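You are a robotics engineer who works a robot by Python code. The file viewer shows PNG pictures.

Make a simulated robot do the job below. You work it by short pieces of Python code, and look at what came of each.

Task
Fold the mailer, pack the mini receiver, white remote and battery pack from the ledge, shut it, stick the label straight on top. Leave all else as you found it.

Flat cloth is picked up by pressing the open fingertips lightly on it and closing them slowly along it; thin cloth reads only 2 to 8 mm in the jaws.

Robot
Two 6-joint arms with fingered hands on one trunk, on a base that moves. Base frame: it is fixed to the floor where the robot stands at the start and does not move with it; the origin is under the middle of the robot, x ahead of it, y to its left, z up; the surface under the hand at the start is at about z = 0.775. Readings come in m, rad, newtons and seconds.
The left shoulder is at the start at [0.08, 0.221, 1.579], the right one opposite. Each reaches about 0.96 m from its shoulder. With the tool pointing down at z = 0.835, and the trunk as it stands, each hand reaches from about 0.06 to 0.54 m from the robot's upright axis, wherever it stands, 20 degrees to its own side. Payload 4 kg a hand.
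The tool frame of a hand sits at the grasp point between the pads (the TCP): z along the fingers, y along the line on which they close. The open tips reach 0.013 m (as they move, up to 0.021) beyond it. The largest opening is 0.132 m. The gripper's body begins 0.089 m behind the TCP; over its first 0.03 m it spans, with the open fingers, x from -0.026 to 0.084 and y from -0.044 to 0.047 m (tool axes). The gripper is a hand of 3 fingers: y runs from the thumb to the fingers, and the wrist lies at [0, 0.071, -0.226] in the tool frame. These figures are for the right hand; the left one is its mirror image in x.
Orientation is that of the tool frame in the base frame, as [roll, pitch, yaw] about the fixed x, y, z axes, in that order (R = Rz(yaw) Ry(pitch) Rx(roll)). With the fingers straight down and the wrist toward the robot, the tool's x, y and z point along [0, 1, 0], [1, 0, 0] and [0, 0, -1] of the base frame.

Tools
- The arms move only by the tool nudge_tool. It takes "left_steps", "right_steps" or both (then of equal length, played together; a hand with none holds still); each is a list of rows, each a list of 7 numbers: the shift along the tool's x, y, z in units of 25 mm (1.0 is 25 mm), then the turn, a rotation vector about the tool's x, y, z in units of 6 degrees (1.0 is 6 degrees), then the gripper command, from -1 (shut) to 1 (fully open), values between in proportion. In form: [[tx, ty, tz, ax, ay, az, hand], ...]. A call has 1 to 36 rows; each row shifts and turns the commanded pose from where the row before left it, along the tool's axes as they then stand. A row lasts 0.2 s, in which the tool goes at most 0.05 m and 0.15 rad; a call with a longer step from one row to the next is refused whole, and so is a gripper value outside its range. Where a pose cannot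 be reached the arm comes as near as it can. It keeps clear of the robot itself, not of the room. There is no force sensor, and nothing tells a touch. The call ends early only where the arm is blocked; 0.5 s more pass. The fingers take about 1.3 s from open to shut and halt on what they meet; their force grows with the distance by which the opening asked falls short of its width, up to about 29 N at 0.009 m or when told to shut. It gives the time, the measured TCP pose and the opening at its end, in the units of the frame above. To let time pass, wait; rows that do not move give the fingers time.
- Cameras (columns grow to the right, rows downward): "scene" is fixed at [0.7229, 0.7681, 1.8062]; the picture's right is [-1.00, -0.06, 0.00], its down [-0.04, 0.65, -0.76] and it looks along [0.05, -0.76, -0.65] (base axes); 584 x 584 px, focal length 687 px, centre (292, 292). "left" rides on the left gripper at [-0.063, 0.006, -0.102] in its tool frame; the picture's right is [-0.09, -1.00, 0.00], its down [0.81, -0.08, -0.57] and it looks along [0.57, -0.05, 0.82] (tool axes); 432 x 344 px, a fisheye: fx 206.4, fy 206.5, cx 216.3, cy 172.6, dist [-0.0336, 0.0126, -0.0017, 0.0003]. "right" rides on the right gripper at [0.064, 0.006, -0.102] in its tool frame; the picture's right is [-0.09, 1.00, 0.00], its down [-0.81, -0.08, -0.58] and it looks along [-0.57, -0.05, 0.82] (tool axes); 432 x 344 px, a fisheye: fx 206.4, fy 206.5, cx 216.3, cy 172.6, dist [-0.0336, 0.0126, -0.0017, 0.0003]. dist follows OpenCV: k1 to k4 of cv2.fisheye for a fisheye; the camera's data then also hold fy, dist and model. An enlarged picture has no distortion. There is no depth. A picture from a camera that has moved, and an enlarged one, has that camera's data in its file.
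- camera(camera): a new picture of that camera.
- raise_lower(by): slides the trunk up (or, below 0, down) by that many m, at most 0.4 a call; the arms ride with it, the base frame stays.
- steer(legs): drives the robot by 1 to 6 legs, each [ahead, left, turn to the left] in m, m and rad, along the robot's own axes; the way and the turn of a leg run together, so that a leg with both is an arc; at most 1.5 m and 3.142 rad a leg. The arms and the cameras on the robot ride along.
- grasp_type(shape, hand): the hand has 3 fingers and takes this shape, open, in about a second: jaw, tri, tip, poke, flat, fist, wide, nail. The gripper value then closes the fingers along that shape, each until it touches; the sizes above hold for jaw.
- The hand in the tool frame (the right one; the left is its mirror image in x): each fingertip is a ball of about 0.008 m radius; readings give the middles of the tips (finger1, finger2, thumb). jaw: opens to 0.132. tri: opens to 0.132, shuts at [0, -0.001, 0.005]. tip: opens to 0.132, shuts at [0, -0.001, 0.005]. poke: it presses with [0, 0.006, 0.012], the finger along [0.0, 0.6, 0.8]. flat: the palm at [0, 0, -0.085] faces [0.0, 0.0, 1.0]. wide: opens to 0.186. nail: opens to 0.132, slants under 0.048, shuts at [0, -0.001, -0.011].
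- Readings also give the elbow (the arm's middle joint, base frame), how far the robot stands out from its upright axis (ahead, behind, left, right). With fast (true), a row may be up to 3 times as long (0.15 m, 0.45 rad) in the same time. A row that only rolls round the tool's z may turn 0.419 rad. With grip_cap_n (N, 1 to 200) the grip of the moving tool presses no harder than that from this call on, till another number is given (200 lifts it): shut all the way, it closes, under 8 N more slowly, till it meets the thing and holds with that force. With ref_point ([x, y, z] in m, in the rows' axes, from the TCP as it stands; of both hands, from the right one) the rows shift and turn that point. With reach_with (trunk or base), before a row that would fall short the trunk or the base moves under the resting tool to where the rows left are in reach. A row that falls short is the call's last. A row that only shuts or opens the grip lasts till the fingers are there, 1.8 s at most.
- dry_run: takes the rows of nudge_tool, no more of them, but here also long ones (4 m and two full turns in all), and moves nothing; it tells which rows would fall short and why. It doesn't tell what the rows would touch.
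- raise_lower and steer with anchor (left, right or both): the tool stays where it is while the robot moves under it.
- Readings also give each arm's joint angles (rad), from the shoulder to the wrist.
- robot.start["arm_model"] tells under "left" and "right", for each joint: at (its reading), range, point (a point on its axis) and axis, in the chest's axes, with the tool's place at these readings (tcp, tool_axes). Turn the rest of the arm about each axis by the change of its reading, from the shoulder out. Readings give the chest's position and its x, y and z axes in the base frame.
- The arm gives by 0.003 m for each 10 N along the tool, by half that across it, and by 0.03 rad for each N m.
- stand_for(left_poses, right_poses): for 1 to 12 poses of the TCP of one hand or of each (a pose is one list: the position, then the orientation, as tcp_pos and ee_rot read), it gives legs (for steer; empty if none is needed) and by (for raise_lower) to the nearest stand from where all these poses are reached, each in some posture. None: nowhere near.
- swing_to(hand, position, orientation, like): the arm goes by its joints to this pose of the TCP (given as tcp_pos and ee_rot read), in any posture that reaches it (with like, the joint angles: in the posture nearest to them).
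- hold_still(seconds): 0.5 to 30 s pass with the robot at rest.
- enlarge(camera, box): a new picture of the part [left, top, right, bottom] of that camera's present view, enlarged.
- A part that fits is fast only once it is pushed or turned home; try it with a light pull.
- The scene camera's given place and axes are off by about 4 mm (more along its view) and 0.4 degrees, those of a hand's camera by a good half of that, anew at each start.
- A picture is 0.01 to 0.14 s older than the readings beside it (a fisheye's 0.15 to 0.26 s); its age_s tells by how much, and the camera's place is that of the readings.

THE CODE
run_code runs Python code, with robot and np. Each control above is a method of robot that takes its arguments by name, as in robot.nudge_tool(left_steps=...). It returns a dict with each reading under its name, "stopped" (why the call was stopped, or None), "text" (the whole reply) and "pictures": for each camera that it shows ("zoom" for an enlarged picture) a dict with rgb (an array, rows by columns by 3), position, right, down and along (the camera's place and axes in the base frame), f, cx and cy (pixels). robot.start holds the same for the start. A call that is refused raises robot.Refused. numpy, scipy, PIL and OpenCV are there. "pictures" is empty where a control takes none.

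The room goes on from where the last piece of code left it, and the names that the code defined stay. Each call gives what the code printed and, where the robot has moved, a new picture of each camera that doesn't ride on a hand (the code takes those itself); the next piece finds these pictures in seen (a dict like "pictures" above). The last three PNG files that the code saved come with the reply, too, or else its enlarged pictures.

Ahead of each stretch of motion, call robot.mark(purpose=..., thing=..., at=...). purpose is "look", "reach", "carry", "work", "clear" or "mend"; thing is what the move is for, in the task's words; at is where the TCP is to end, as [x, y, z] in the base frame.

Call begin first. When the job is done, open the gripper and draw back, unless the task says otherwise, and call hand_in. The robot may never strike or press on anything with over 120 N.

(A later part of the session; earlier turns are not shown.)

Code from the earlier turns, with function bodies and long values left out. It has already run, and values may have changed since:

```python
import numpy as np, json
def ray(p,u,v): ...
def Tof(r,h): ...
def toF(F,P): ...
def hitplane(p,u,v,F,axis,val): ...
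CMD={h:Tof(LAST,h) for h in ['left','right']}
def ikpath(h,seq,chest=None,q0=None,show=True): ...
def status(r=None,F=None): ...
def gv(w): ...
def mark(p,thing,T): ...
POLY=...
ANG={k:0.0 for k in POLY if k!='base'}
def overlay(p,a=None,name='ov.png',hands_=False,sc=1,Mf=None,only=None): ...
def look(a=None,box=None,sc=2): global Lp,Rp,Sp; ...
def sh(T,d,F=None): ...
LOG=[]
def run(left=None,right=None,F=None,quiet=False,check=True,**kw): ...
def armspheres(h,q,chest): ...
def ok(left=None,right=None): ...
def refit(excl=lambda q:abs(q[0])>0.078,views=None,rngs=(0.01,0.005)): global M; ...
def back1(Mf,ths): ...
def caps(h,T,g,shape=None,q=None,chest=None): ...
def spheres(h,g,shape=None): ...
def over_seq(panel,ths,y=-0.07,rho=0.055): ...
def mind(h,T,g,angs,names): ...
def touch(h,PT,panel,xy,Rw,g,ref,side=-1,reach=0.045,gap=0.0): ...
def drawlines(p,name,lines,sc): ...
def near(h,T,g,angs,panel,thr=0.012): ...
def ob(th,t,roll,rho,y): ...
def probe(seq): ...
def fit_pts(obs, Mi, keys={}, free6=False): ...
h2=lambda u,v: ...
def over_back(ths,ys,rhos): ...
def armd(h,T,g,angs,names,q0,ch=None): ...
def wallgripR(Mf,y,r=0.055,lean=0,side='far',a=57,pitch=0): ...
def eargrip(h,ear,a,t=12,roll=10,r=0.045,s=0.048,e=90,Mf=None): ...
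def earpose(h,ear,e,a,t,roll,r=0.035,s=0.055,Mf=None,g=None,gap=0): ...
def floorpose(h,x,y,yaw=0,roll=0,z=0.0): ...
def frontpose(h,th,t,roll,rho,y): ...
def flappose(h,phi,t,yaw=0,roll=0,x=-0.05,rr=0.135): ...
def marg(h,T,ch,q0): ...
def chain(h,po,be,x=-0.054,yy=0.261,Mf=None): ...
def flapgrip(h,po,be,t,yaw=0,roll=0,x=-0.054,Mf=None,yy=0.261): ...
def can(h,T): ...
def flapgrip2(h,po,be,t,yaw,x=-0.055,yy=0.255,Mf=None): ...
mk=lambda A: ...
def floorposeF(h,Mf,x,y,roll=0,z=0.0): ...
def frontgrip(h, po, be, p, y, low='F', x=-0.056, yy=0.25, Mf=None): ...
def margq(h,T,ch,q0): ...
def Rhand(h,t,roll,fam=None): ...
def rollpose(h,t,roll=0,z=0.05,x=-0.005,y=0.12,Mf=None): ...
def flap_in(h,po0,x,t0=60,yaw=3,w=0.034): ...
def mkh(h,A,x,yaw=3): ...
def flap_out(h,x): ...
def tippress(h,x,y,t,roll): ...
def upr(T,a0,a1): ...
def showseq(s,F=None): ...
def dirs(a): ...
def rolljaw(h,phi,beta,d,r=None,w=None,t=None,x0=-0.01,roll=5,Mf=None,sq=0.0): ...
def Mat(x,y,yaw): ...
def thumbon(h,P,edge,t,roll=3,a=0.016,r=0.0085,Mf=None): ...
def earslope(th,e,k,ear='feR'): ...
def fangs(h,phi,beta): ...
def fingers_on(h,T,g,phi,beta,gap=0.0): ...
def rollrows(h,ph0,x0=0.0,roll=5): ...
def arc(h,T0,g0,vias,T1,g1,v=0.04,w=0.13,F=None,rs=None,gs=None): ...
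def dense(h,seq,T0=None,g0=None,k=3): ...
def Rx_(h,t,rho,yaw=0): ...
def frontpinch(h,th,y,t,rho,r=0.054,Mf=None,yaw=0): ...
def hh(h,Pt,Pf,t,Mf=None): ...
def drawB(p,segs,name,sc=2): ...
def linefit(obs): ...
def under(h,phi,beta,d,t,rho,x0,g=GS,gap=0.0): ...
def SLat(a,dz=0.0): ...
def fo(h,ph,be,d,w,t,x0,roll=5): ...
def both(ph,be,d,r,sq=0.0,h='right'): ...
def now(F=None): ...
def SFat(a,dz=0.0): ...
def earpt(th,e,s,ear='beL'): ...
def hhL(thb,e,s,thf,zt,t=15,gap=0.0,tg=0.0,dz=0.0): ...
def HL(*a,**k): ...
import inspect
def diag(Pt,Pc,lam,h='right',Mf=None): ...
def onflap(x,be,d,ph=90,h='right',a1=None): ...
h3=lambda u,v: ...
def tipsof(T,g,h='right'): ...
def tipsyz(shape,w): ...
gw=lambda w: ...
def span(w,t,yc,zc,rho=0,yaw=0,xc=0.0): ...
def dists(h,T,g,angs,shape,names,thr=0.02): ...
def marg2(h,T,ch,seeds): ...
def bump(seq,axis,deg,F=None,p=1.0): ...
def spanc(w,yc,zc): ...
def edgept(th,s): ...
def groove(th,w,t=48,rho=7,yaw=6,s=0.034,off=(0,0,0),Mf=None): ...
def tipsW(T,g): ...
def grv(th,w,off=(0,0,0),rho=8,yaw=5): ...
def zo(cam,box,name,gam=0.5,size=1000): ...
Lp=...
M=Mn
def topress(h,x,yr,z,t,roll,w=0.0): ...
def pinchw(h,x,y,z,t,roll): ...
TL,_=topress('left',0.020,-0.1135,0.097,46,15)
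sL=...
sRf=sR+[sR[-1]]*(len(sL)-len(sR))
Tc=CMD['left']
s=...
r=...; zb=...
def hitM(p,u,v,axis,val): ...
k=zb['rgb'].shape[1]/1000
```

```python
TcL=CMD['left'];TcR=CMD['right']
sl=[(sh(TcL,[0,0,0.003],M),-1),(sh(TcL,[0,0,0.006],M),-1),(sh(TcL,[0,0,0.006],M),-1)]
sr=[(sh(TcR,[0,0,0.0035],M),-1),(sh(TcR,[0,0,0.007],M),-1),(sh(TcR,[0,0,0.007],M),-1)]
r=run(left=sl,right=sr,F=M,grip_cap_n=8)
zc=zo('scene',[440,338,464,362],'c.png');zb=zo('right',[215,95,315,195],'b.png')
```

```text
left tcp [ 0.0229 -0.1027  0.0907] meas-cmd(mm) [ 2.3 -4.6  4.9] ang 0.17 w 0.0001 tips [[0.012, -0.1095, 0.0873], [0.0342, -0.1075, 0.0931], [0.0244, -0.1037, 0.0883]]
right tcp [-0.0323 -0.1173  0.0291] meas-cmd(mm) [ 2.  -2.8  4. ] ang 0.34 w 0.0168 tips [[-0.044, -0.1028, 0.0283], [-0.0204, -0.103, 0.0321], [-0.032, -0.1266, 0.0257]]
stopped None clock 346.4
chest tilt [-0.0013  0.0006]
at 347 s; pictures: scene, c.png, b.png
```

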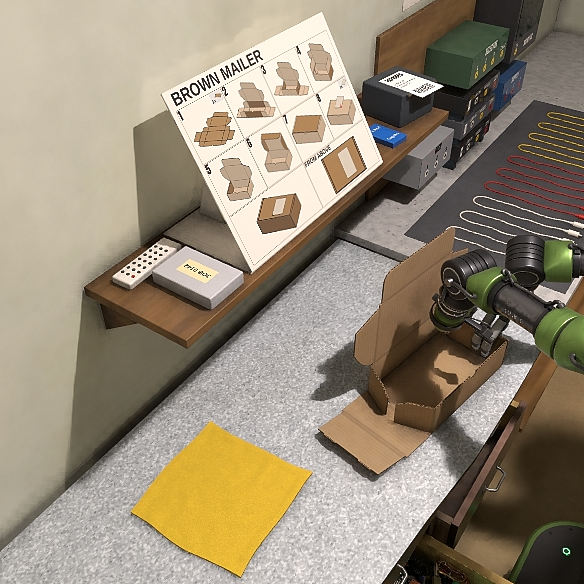

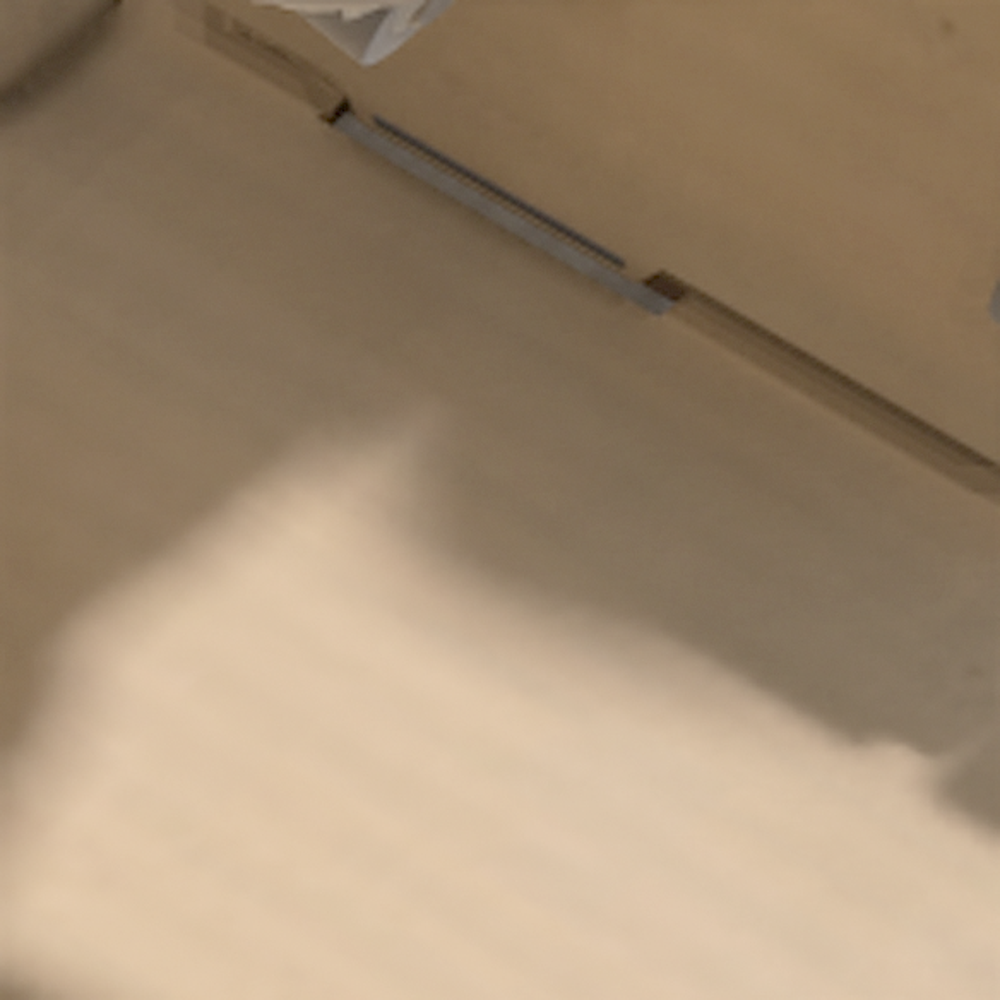

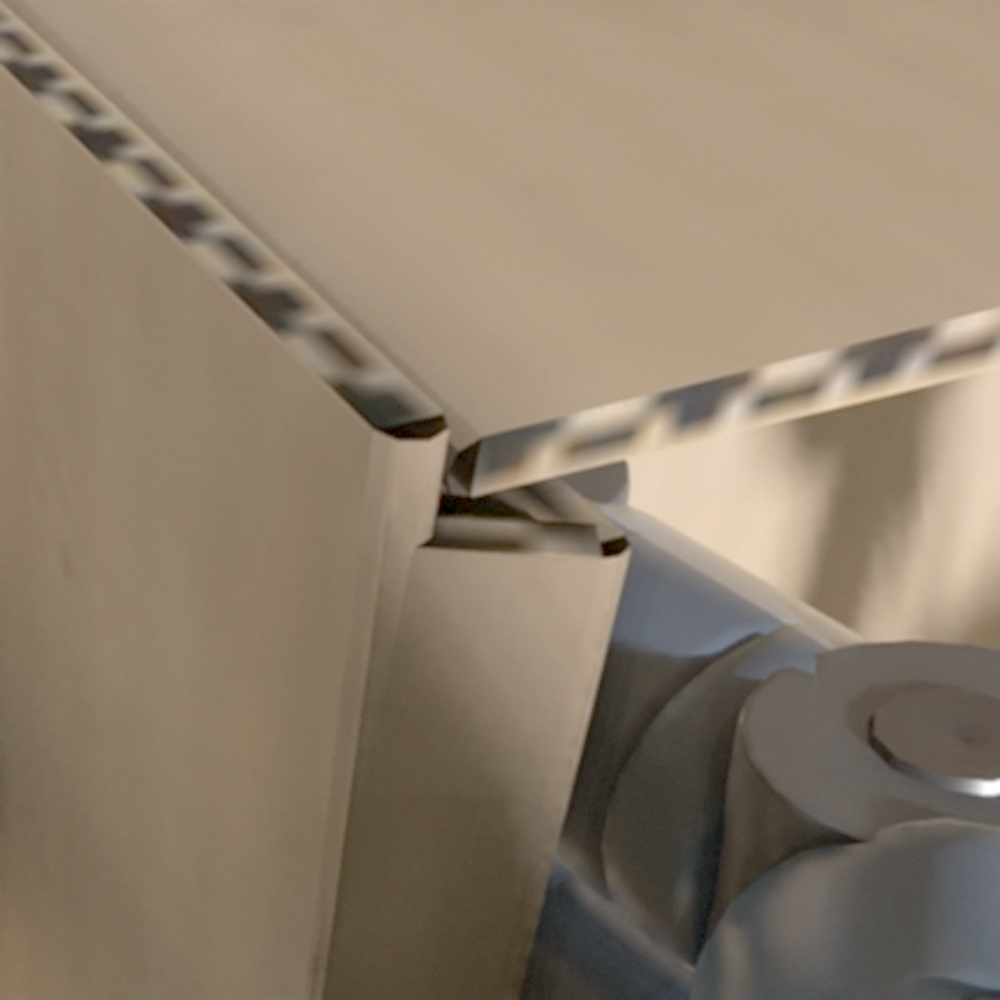

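```python
TcR=CMD['right']
sr=[(sh(TcR,[0,0.001,0.001],M),gv(0.012)),(sh(TcR,[0,0.0025,0.002],M),gv(0.019))]
r=run(right=sr,F=M,grip_cap_n=8)
zc=zo('scene',[440,338,464,362],'c.png');zb=zo('right',[200,80,320,200],'b.png')
```

```text
left tcp [ 0.0228 -0.1024  0.0906] meas-cmd(mm) [ 2.2 -4.3  4.8] ang 0.19 w 0.0001 tips [[0.0104, -0.1097, 0.0878], [0.034, -0.1072, 0.093], [0.0242, -0.1034, 0.0882]]
right tcp [-0.0331 -0.1164  0.03  ] meas-cmd(mm) [ 1.1 -4.4  2.9] ang 0.34 w 0.0185 tips [[-0.0455, -0.0985, 0.0304], [-0.022, -0.0998, 0.0321], [-0.0325, -0.1265, 0.025]]
stopped None clock 347.4
chest tilt [-0.0014  0.0005]
at 348 s; pictures: scene, c.png, b.png
```

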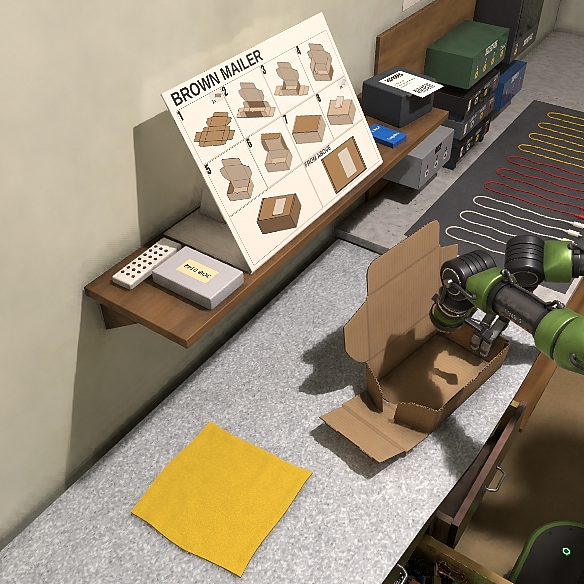

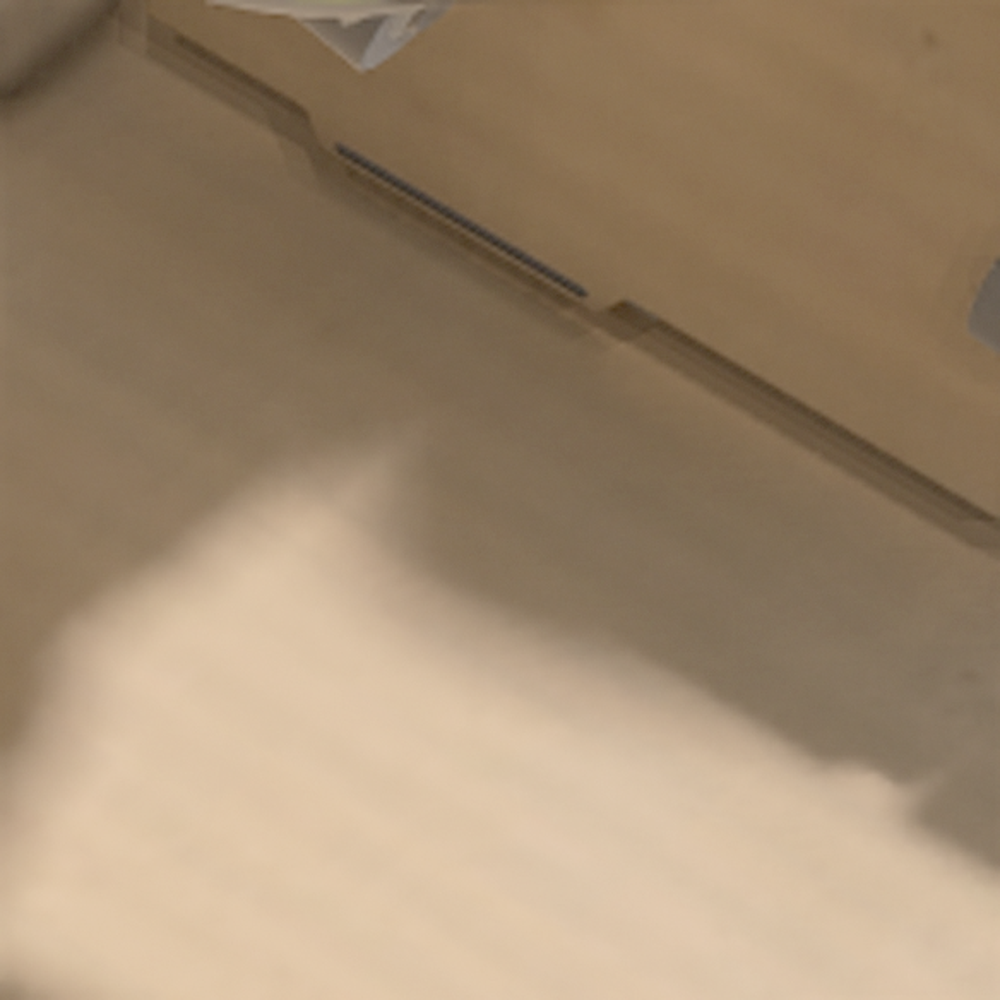

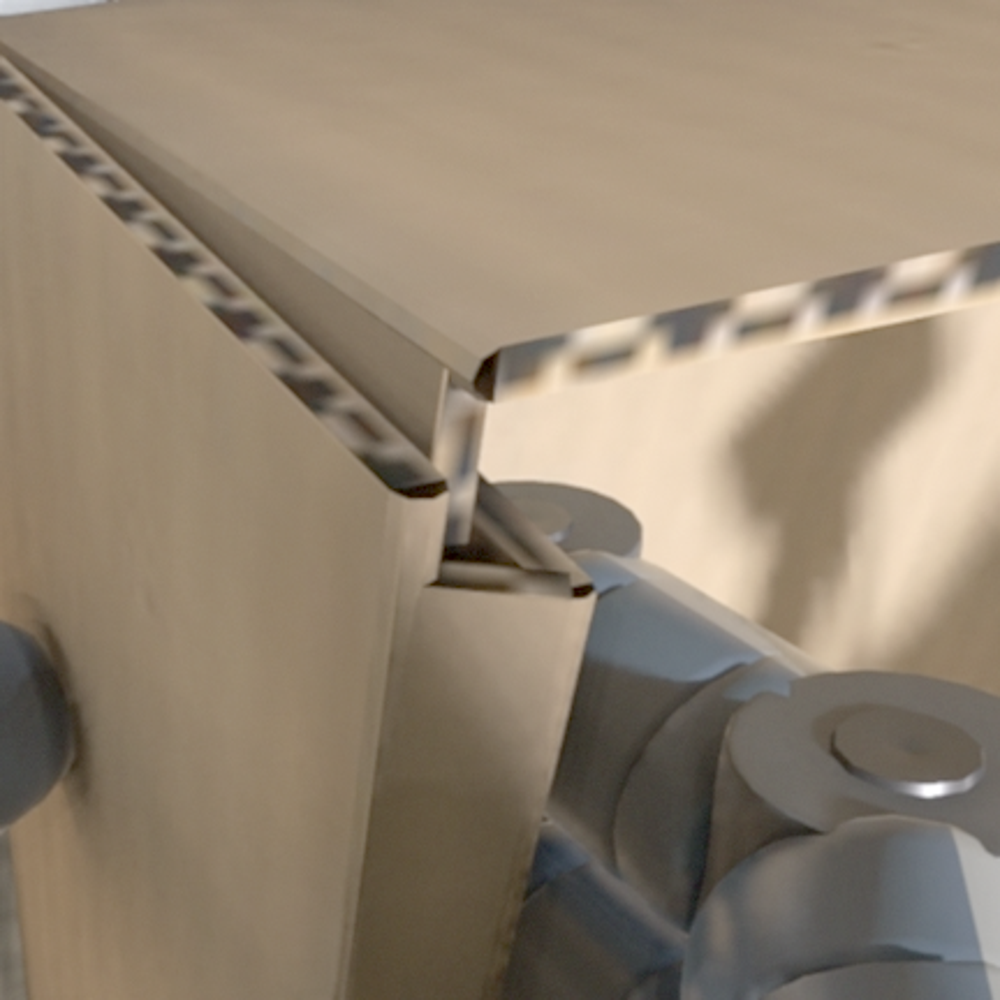

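```python
TcL=CMD['left']
sl=[(sh(TcL,[0,-0.0013,-0.003],M),-1),(sh(TcL,[0,-0.0026,-0.006],M),-1),(sh(TcL,[0,-0.0036,-0.008],M),-1)]
mark('work','mailer right inner wall tabs',sl[-1][0])
r=run(left=sl,F=M,grip_cap_n=25)
zc=zo('scene',[440,338,464,362],'c.png');zb=zo('right',[200,80,320,200],'b.png')
```

```text
left tcp [ 0.0235 -0.107   0.0886] meas-cmd(mm) [ 2.9 -5.3 10.8] ang 0.73 w 0.0001 tips [[0.0116, -0.1133, 0.087], [0.0355, -0.1108, 0.0906], [0.0231, -0.1094, 0.0896]]
right tcp [-0.0351 -0.1145  0.0307] meas-cmd(mm) [-0.9 -2.5  3.6] ang 0.39 w 0.0193 tips [[-0.0475, -0.0965, 0.0311], [-0.0237, -0.098, 0.0343], [-0.0345, -0.1246, 0.0257]]
stopped None clock 348.7
chest tilt [0.0004 0.    ]
at 349 s; pictures: scene, c.png, b.png
```

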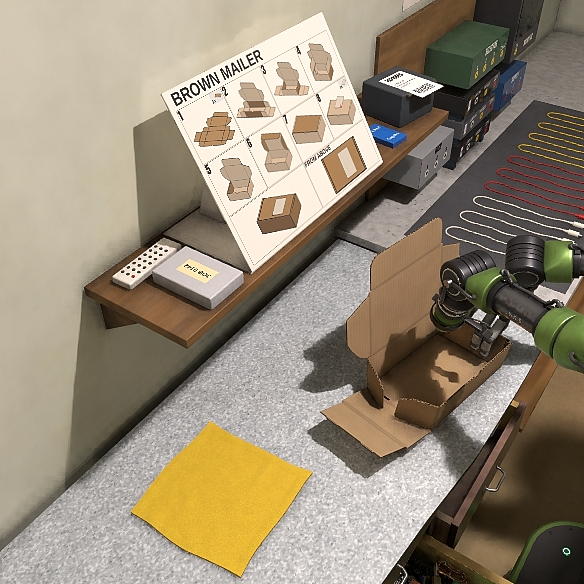

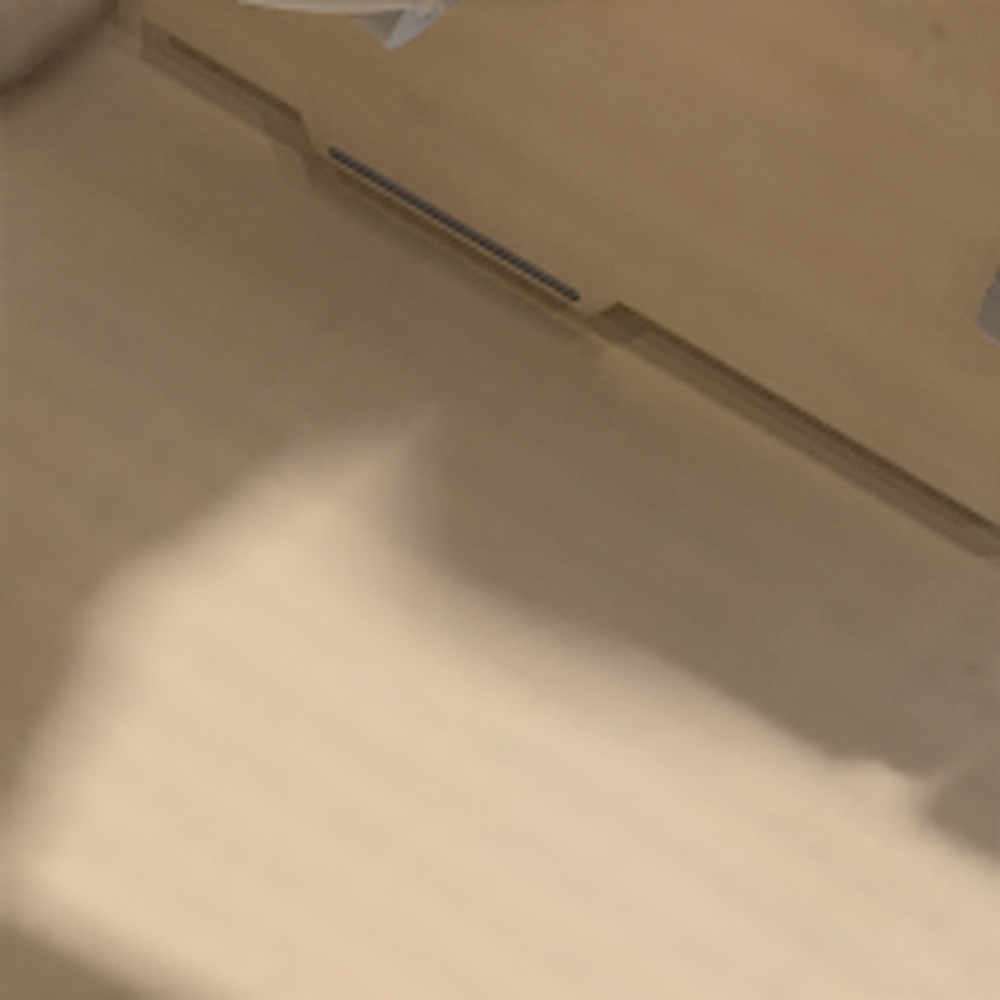

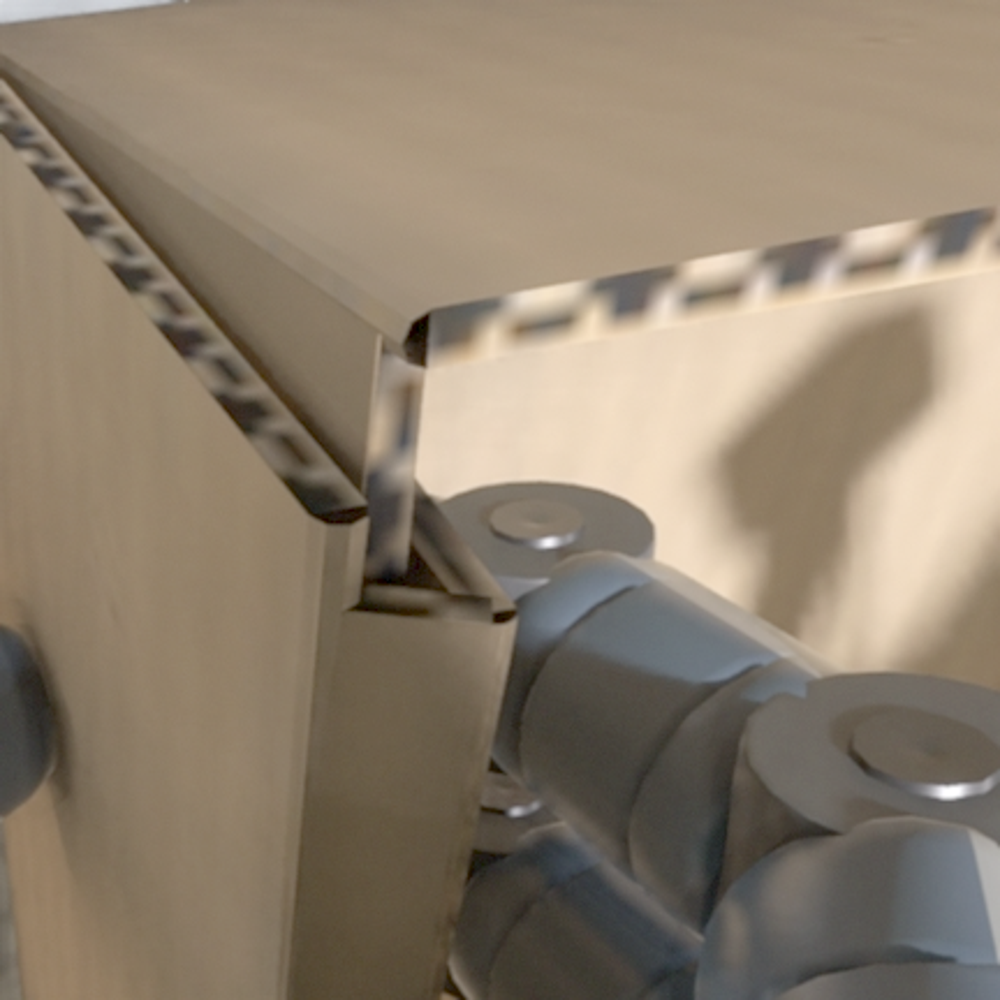

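```python
import inspect,time
print(ANG)
for k,v in POLY.items(): print(k,np.round(v,4).tolist())
z1=zo('scene',[340,290,520,470],'a.png',gam=0.7)
z2=zo('right',[60,0,400,300],'b.png',gam=0.6)
z3=zo('left',[40,0,400,300],'c.png',gam=0.6)
```

```text
{'front': np.float64(89.33625871566504), 'back': np.float64(90.88173486911656), 'lid': 0, 'tuck': 0.0, 'feL': np.float64(64.95067594827263), 'beL': np.float64(73.12337340220053), 'outL': np.float64(2.841262483497957), 'spL': 5, 'inL': 4.206832612267537, 'dustL': 0.0, 'feR': 92, 'beR': 89, 'outR': np.float64(91.82902183021346), 'spR': 70, 'inR': 110, 'dustR': 0.0}
base [[-0.0765, -0.1245], [0.0765, -0.1245], [0.0765, 0.1245], [-0.0765, 0.1245]]
front [[-0.0765, -0.1215], [-0.0765, 0.1215], [-0.1495, 0.1215], [-0.1495, -0.1215]]
back [[0.0765, -0.1215], [0.0765, 0.1215], [0.1495, 0.1215], [0.1495, -0.1215]]
lid [[0.1495, -0.1125], [0.1495, 0.1125], [0.2985, 0.1125], [0.2985, -0.1125]]
tuck [[0.2985, -0.1075], [0.2985, 0.1075], [0.348, 0.1075], [0.36, 0.101], [0.3655, 0.088], [0.3655, -0.088], [0.36, -0.101], [0.348, -0.1075]]
feL [[-0.0795, 0.1215], [-0.0795, 0.189], [-0.084, 0.1935], [-0.132, 0.1935], [-0.1445, 0.169], [-0.1475, 0.1215]]
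beL [[0.0795, 0.1215], [0.0795, 0.189], [0.084, 0.1935], [0.132, 0.1935], [0.1445, 0.169], [0.1475, 0.1215]]
outL [[-0.0775, 0.1245], [0.0775, 0.1245], [0.0775, 0.198], [-0.0775, 0.198]]
spL [[-0.0745, 0.198], [0.0745, 0.198], [0.0745, 0.2045], [-0.0745, 0.2045]]
inL [[-0.0745, 0.2045], [0.0745, 0.2045], [0.072, 0.275], [0.055, 0.275], [0.054, 0.278], [0.026, 0.278], [0.025, 0.275], [-0.025, 0.275], [-0.026, 0.278], [-0.054, 0.278], [-0.055, 0.275], [-0.072, 0.275]]
dustL [[0.151, 0.1125], [0.156, 0.128], [0.17, 0.146], [0.19, 0.162], [0.213, 0.1765], [0.27, 0.1765], [0.2925, 0.1125]]
feR [[-0.0795, -0.1215], [-0.0795, -0.189], [-0.084, -0.1935], [-0.132, -0.1935], [-0.1445, -0.169], [-0.1475, -0.1215]]
beR [[0.0795, -0.1215], [0.0795, -0.189], [0.084, -0.1935], [0.132, -0.1935], [0.1445, -0.169], [0.1475, -0.1215]]
outR [[-0.0775, -0.1245], [0.0775, -0.1245], [0.0775, -0.198], [-0.0775, -0.198]]
spR [[-0.0745, -0.198], [0.0745, -0.198], [0.0745, -0.2045], [-0.0745, -0.2045]]
inR [[-0.0745, -0.2045], [0.0745, -0.2045], [0.072, -0.275], [0.055, -0.275], [0.054, -0.278], [0.026, -0.278], [0.025, -0.275], [-0.025, -0.275], [-0.026, -0.278], [-0.054, -0.278], [-0.055, -0.275], [-0.072, -0.275]]
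dustR [[0.151, -0.1125], [0.156, -0.128], [0.17, -0.146], [0.19, -0.162], [0.213, -0.1765], [0.27, -0.1765], [0.2925, -0.1125]]
at 349 s; pictures: a.png, b.png, c.png
```

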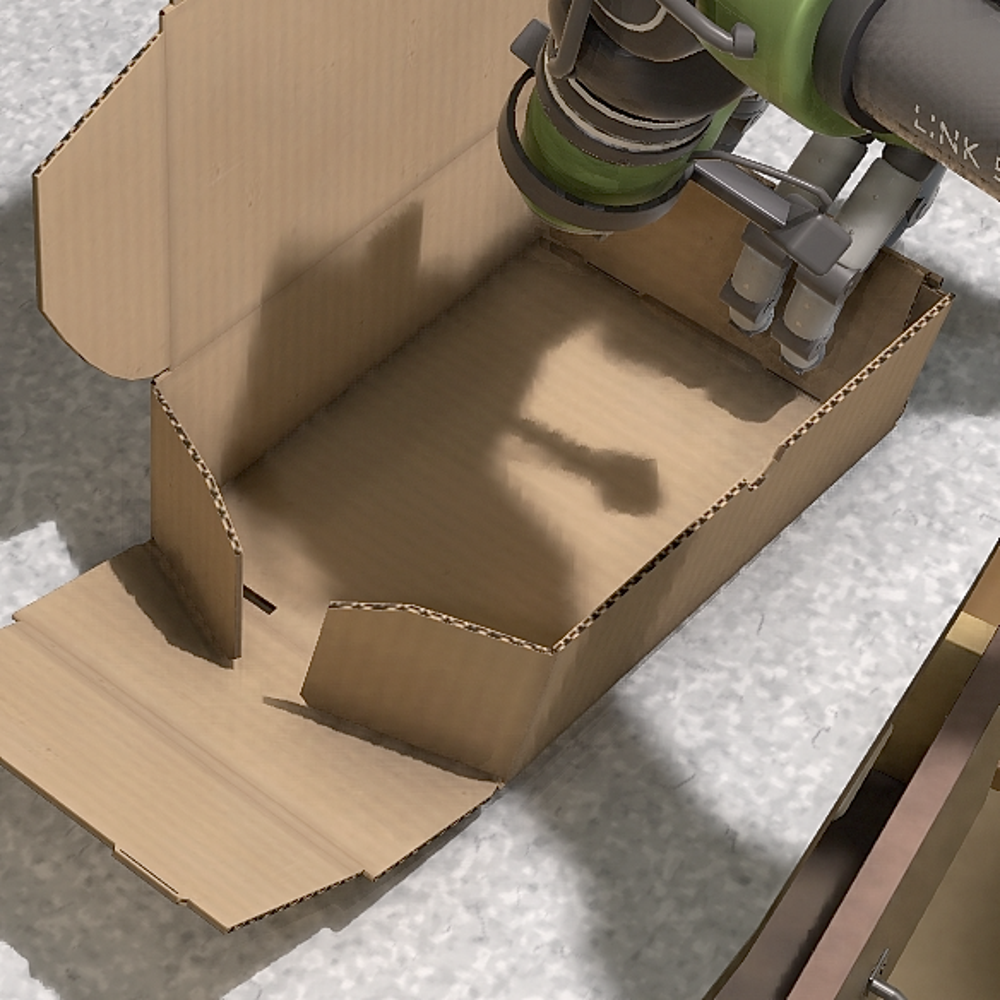

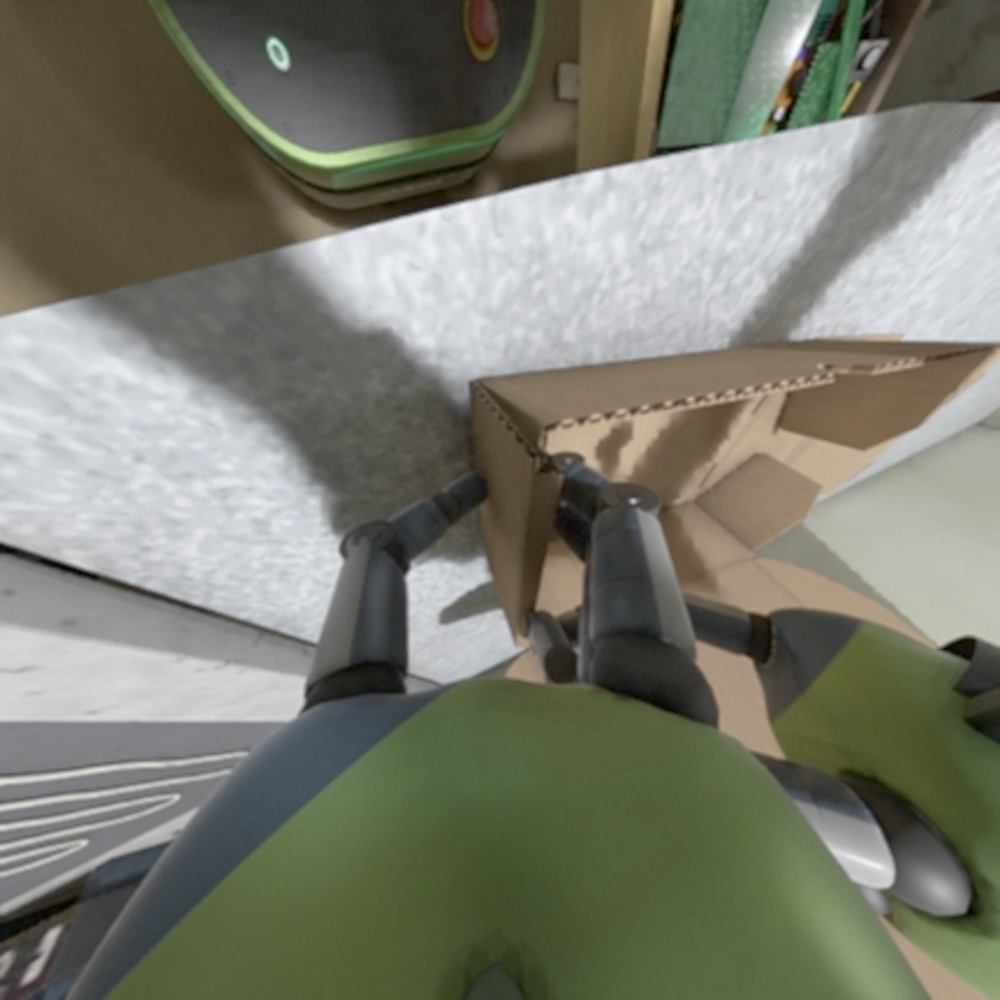

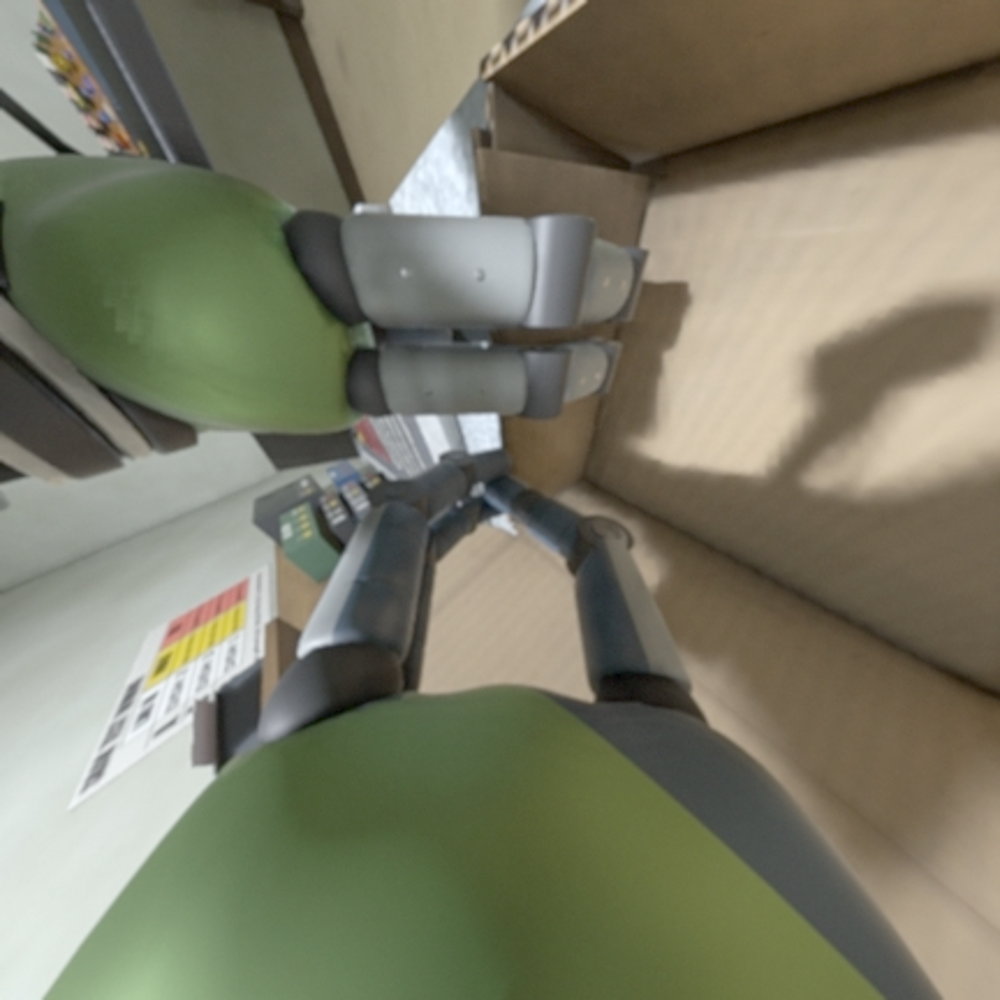

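```python
z1=zo('scene',[430,320,470,360],'a.png',gam=0.55)
z2=zo('scene',[470,322,518,370],'b.png',gam=0.55)
z3=zo('left',[190,0,310,120],'c.png',gam=0.55)
status(F=M)
```

```text
left tcp [ 0.0235 -0.107   0.0886] meas-cmd(mm) [ 2.9 -5.3 10.8] ang 0.73 w 0.0001 tips [[0.0116, -0.1133, 0.087], [0.0355, -0.1108, 0.0906], [0.0231, -0.1094, 0.0896]]
right tcp [-0.0351 -0.1145  0.0307] meas-cmd(mm) [-0.9 -2.5  3.6] ang 0.39 w 0.0193 tips [[-0.0475, -0.0965, 0.0311], [-0.0237, -0.098, 0.0343], [-0.0345, -0.1246, 0.0257]]
stopped None clock 348.7
at 349 s; pictures: a.png, b.png, c.png
```

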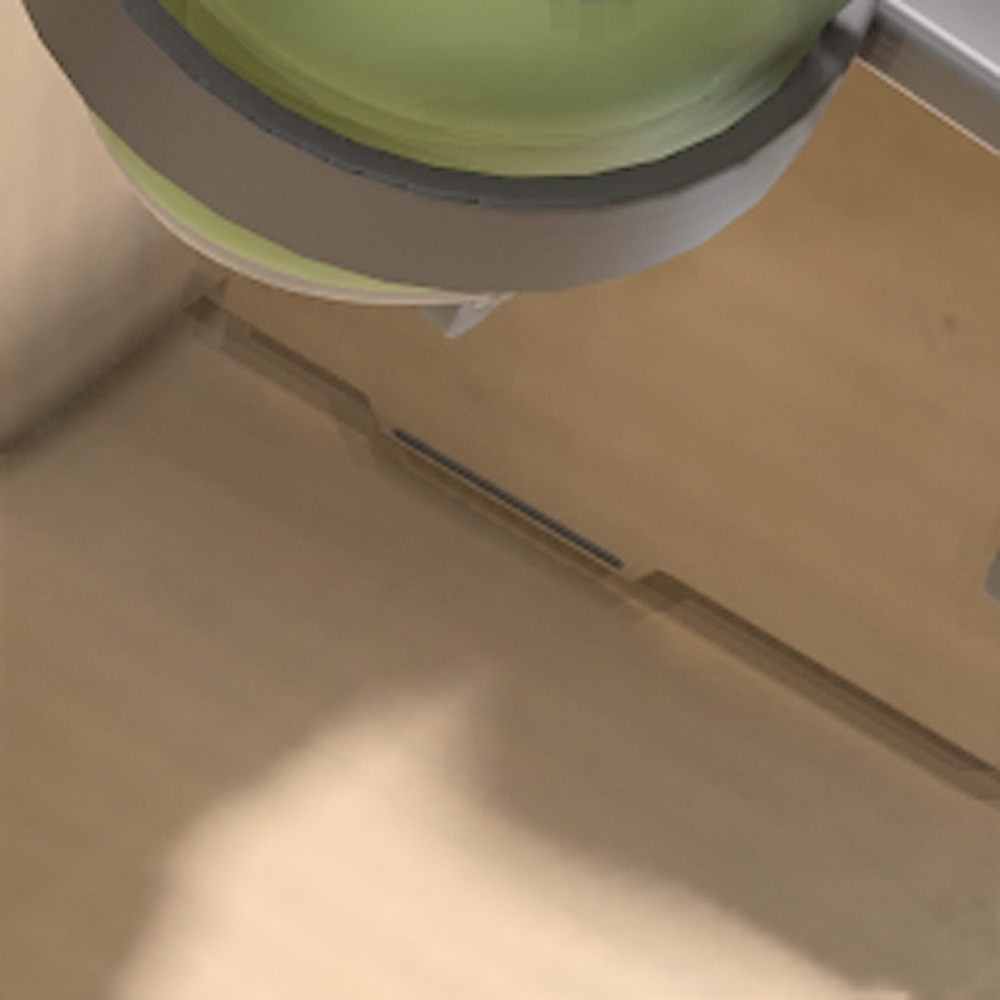

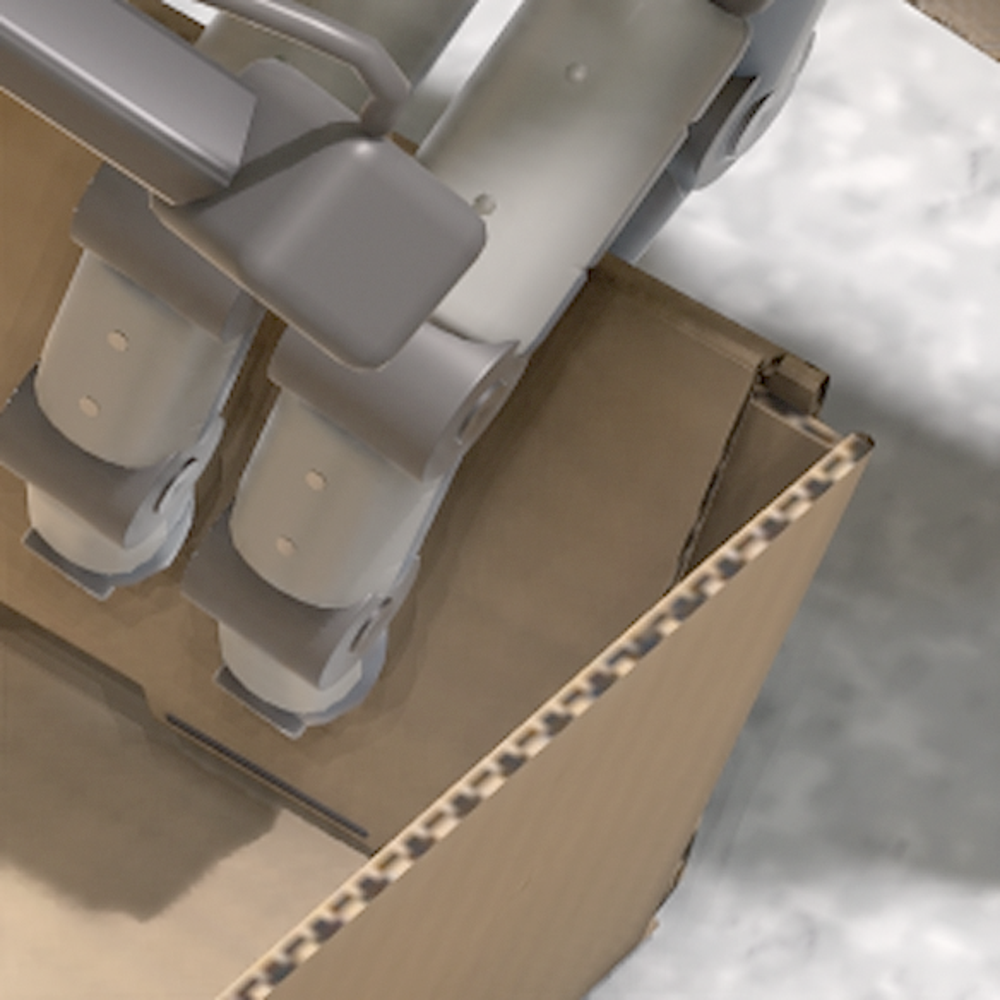

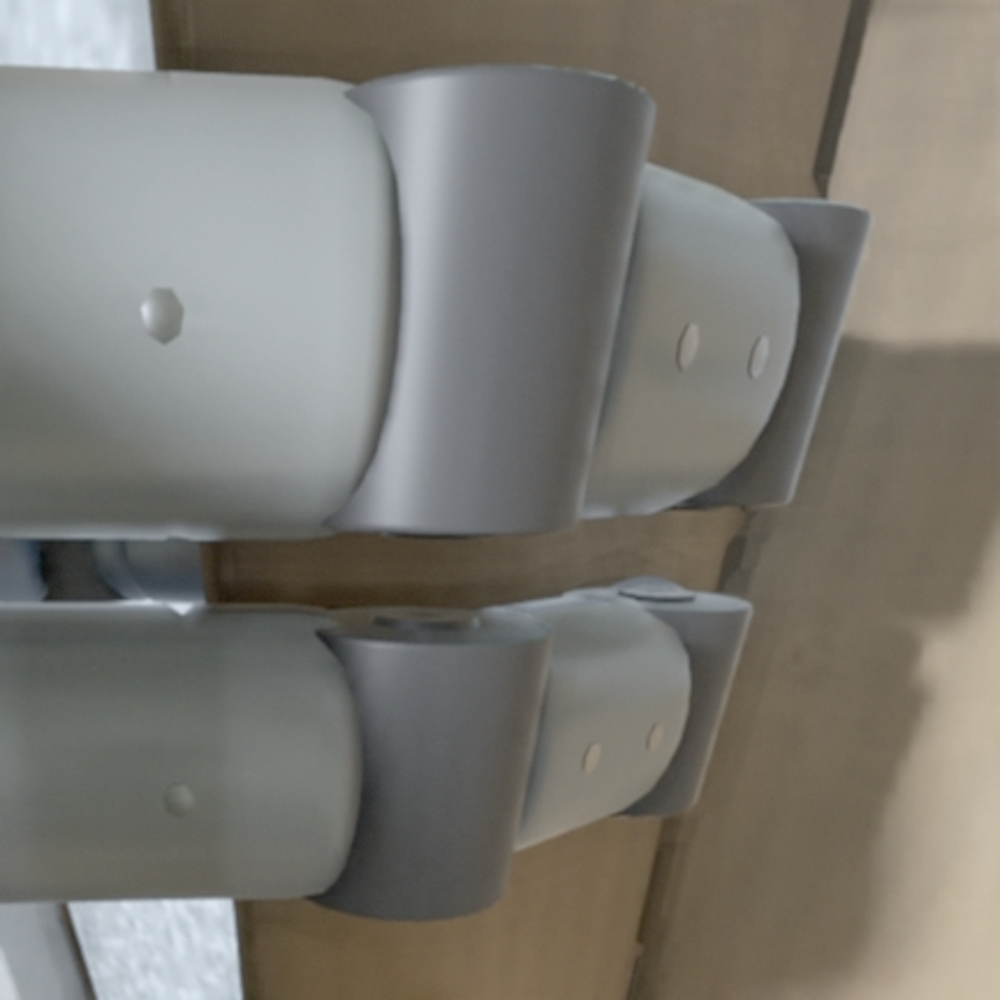

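```python
z1=zo('scene',[352,436,382,466],'a.png',gam=0.8)
z2=zo('left',[260,0,320,60],'b.png',gam=0.55)
z3=zo('left',[230,90,290,150],'c.png',gam=0.55)
for cm,r in LOG[-12:]:
    s='%.1f '%r['clock']
    for h in ['left','right']:
        T=Tof(r,h);d=T[:3,3]-cm[h][:3,3]
        s+=' %s %s d%s w%.4f'%(h[0],(toF(M,T[:3,3])*1000).round(1).tolist(),(M[:3,:3].T@d*1000).round(1).tolist(),r[h+'_gripper_width'])
    print(s)
```

```text
328.6  l [-30.0, 117.8, 59.4] d[3.2, -1.6, 3.4] w0.1298 r [-46.3, -105.3, 68.3] d[-0.8, -2.6, 2.4] w0.0488
331.1  l [-24.1, 118.9, 58.0] d[2.9, -1.4, 3.5] w0.1211 r [-46.6, -105.3, 68.4] d[-1.1, -2.6, 2.5] w0.0488
332.7  l [-23.1, 118.9, 57.7] d[3.8, -1.4, 3.2] w0.1148 r [-33.8, -109.8, 47.6] d[0.1, -3.7, 2.7] w0.0324
334.6  l [-24.9, 119.3, 57.7] d[2.0, -1.0, 3.2] w0.1123 r [-34.6, -117.6, 41.1] d[-0.5, -0.7, 6.5] w0.0208
336.0  l [-23.6, 119.8, 57.6] d[3.3, -0.5, 3.1] w0.1124 r [-34.4, -117.1, 37.5] d[-0.3, -1.1, 10.9] w0.0195
337.3  l [-21.4, 119.5, 58.3] d[5.5, -0.8, 3.8] w0.1130 r [-34.0, -115.1, 33.3] d[0.0, 0.9, 12.7] w0.0210
339.4  l [-37.6, 121.6, 85.3] d[1.0, -2.7, 2.1] w0.1418 r [-33.7, -114.7, 32.7] d[0.3, 1.3, 12.1] w0.0206
343.7  l [22.2, -108.5, 96.0] d[1.6, -4.2, 1.2] w0.0001 r [-33.4, -117.7, 27.4] d[0.8, -3.3, 9.3] w0.0197
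345.2  l [24.5, -104.2, 89.4] d[3.9, -6.0, 9.6] w0.0001 r [-33.5, -117.7, 27.1] d[0.7, -3.2, 9.0] w0.0201
346.4  l [22.9, -102.7, 90.7] d[2.3, -4.6, 4.9] w0.0001 r [-32.3, -117.3, 29.1] d[2.0, -2.8, 4.0] w0.0168
347.4  l [22.8, -102.4, 90.6] d[2.2, -4.3, 4.8] w0.0001 r [-33.1, -116.4, 30.0] d[1.1, -4.4, 2.9] w0.0185
348.7  l [23.5, -107.0, 88.6] d[2.9, -5.3, 10.8] w0.0001 r [-35.1, -114.5, 30.7] d[-0.9, -2.5, 3.6] w0.0193
at 349 s; pictures: a.png, b.png, c.png
```

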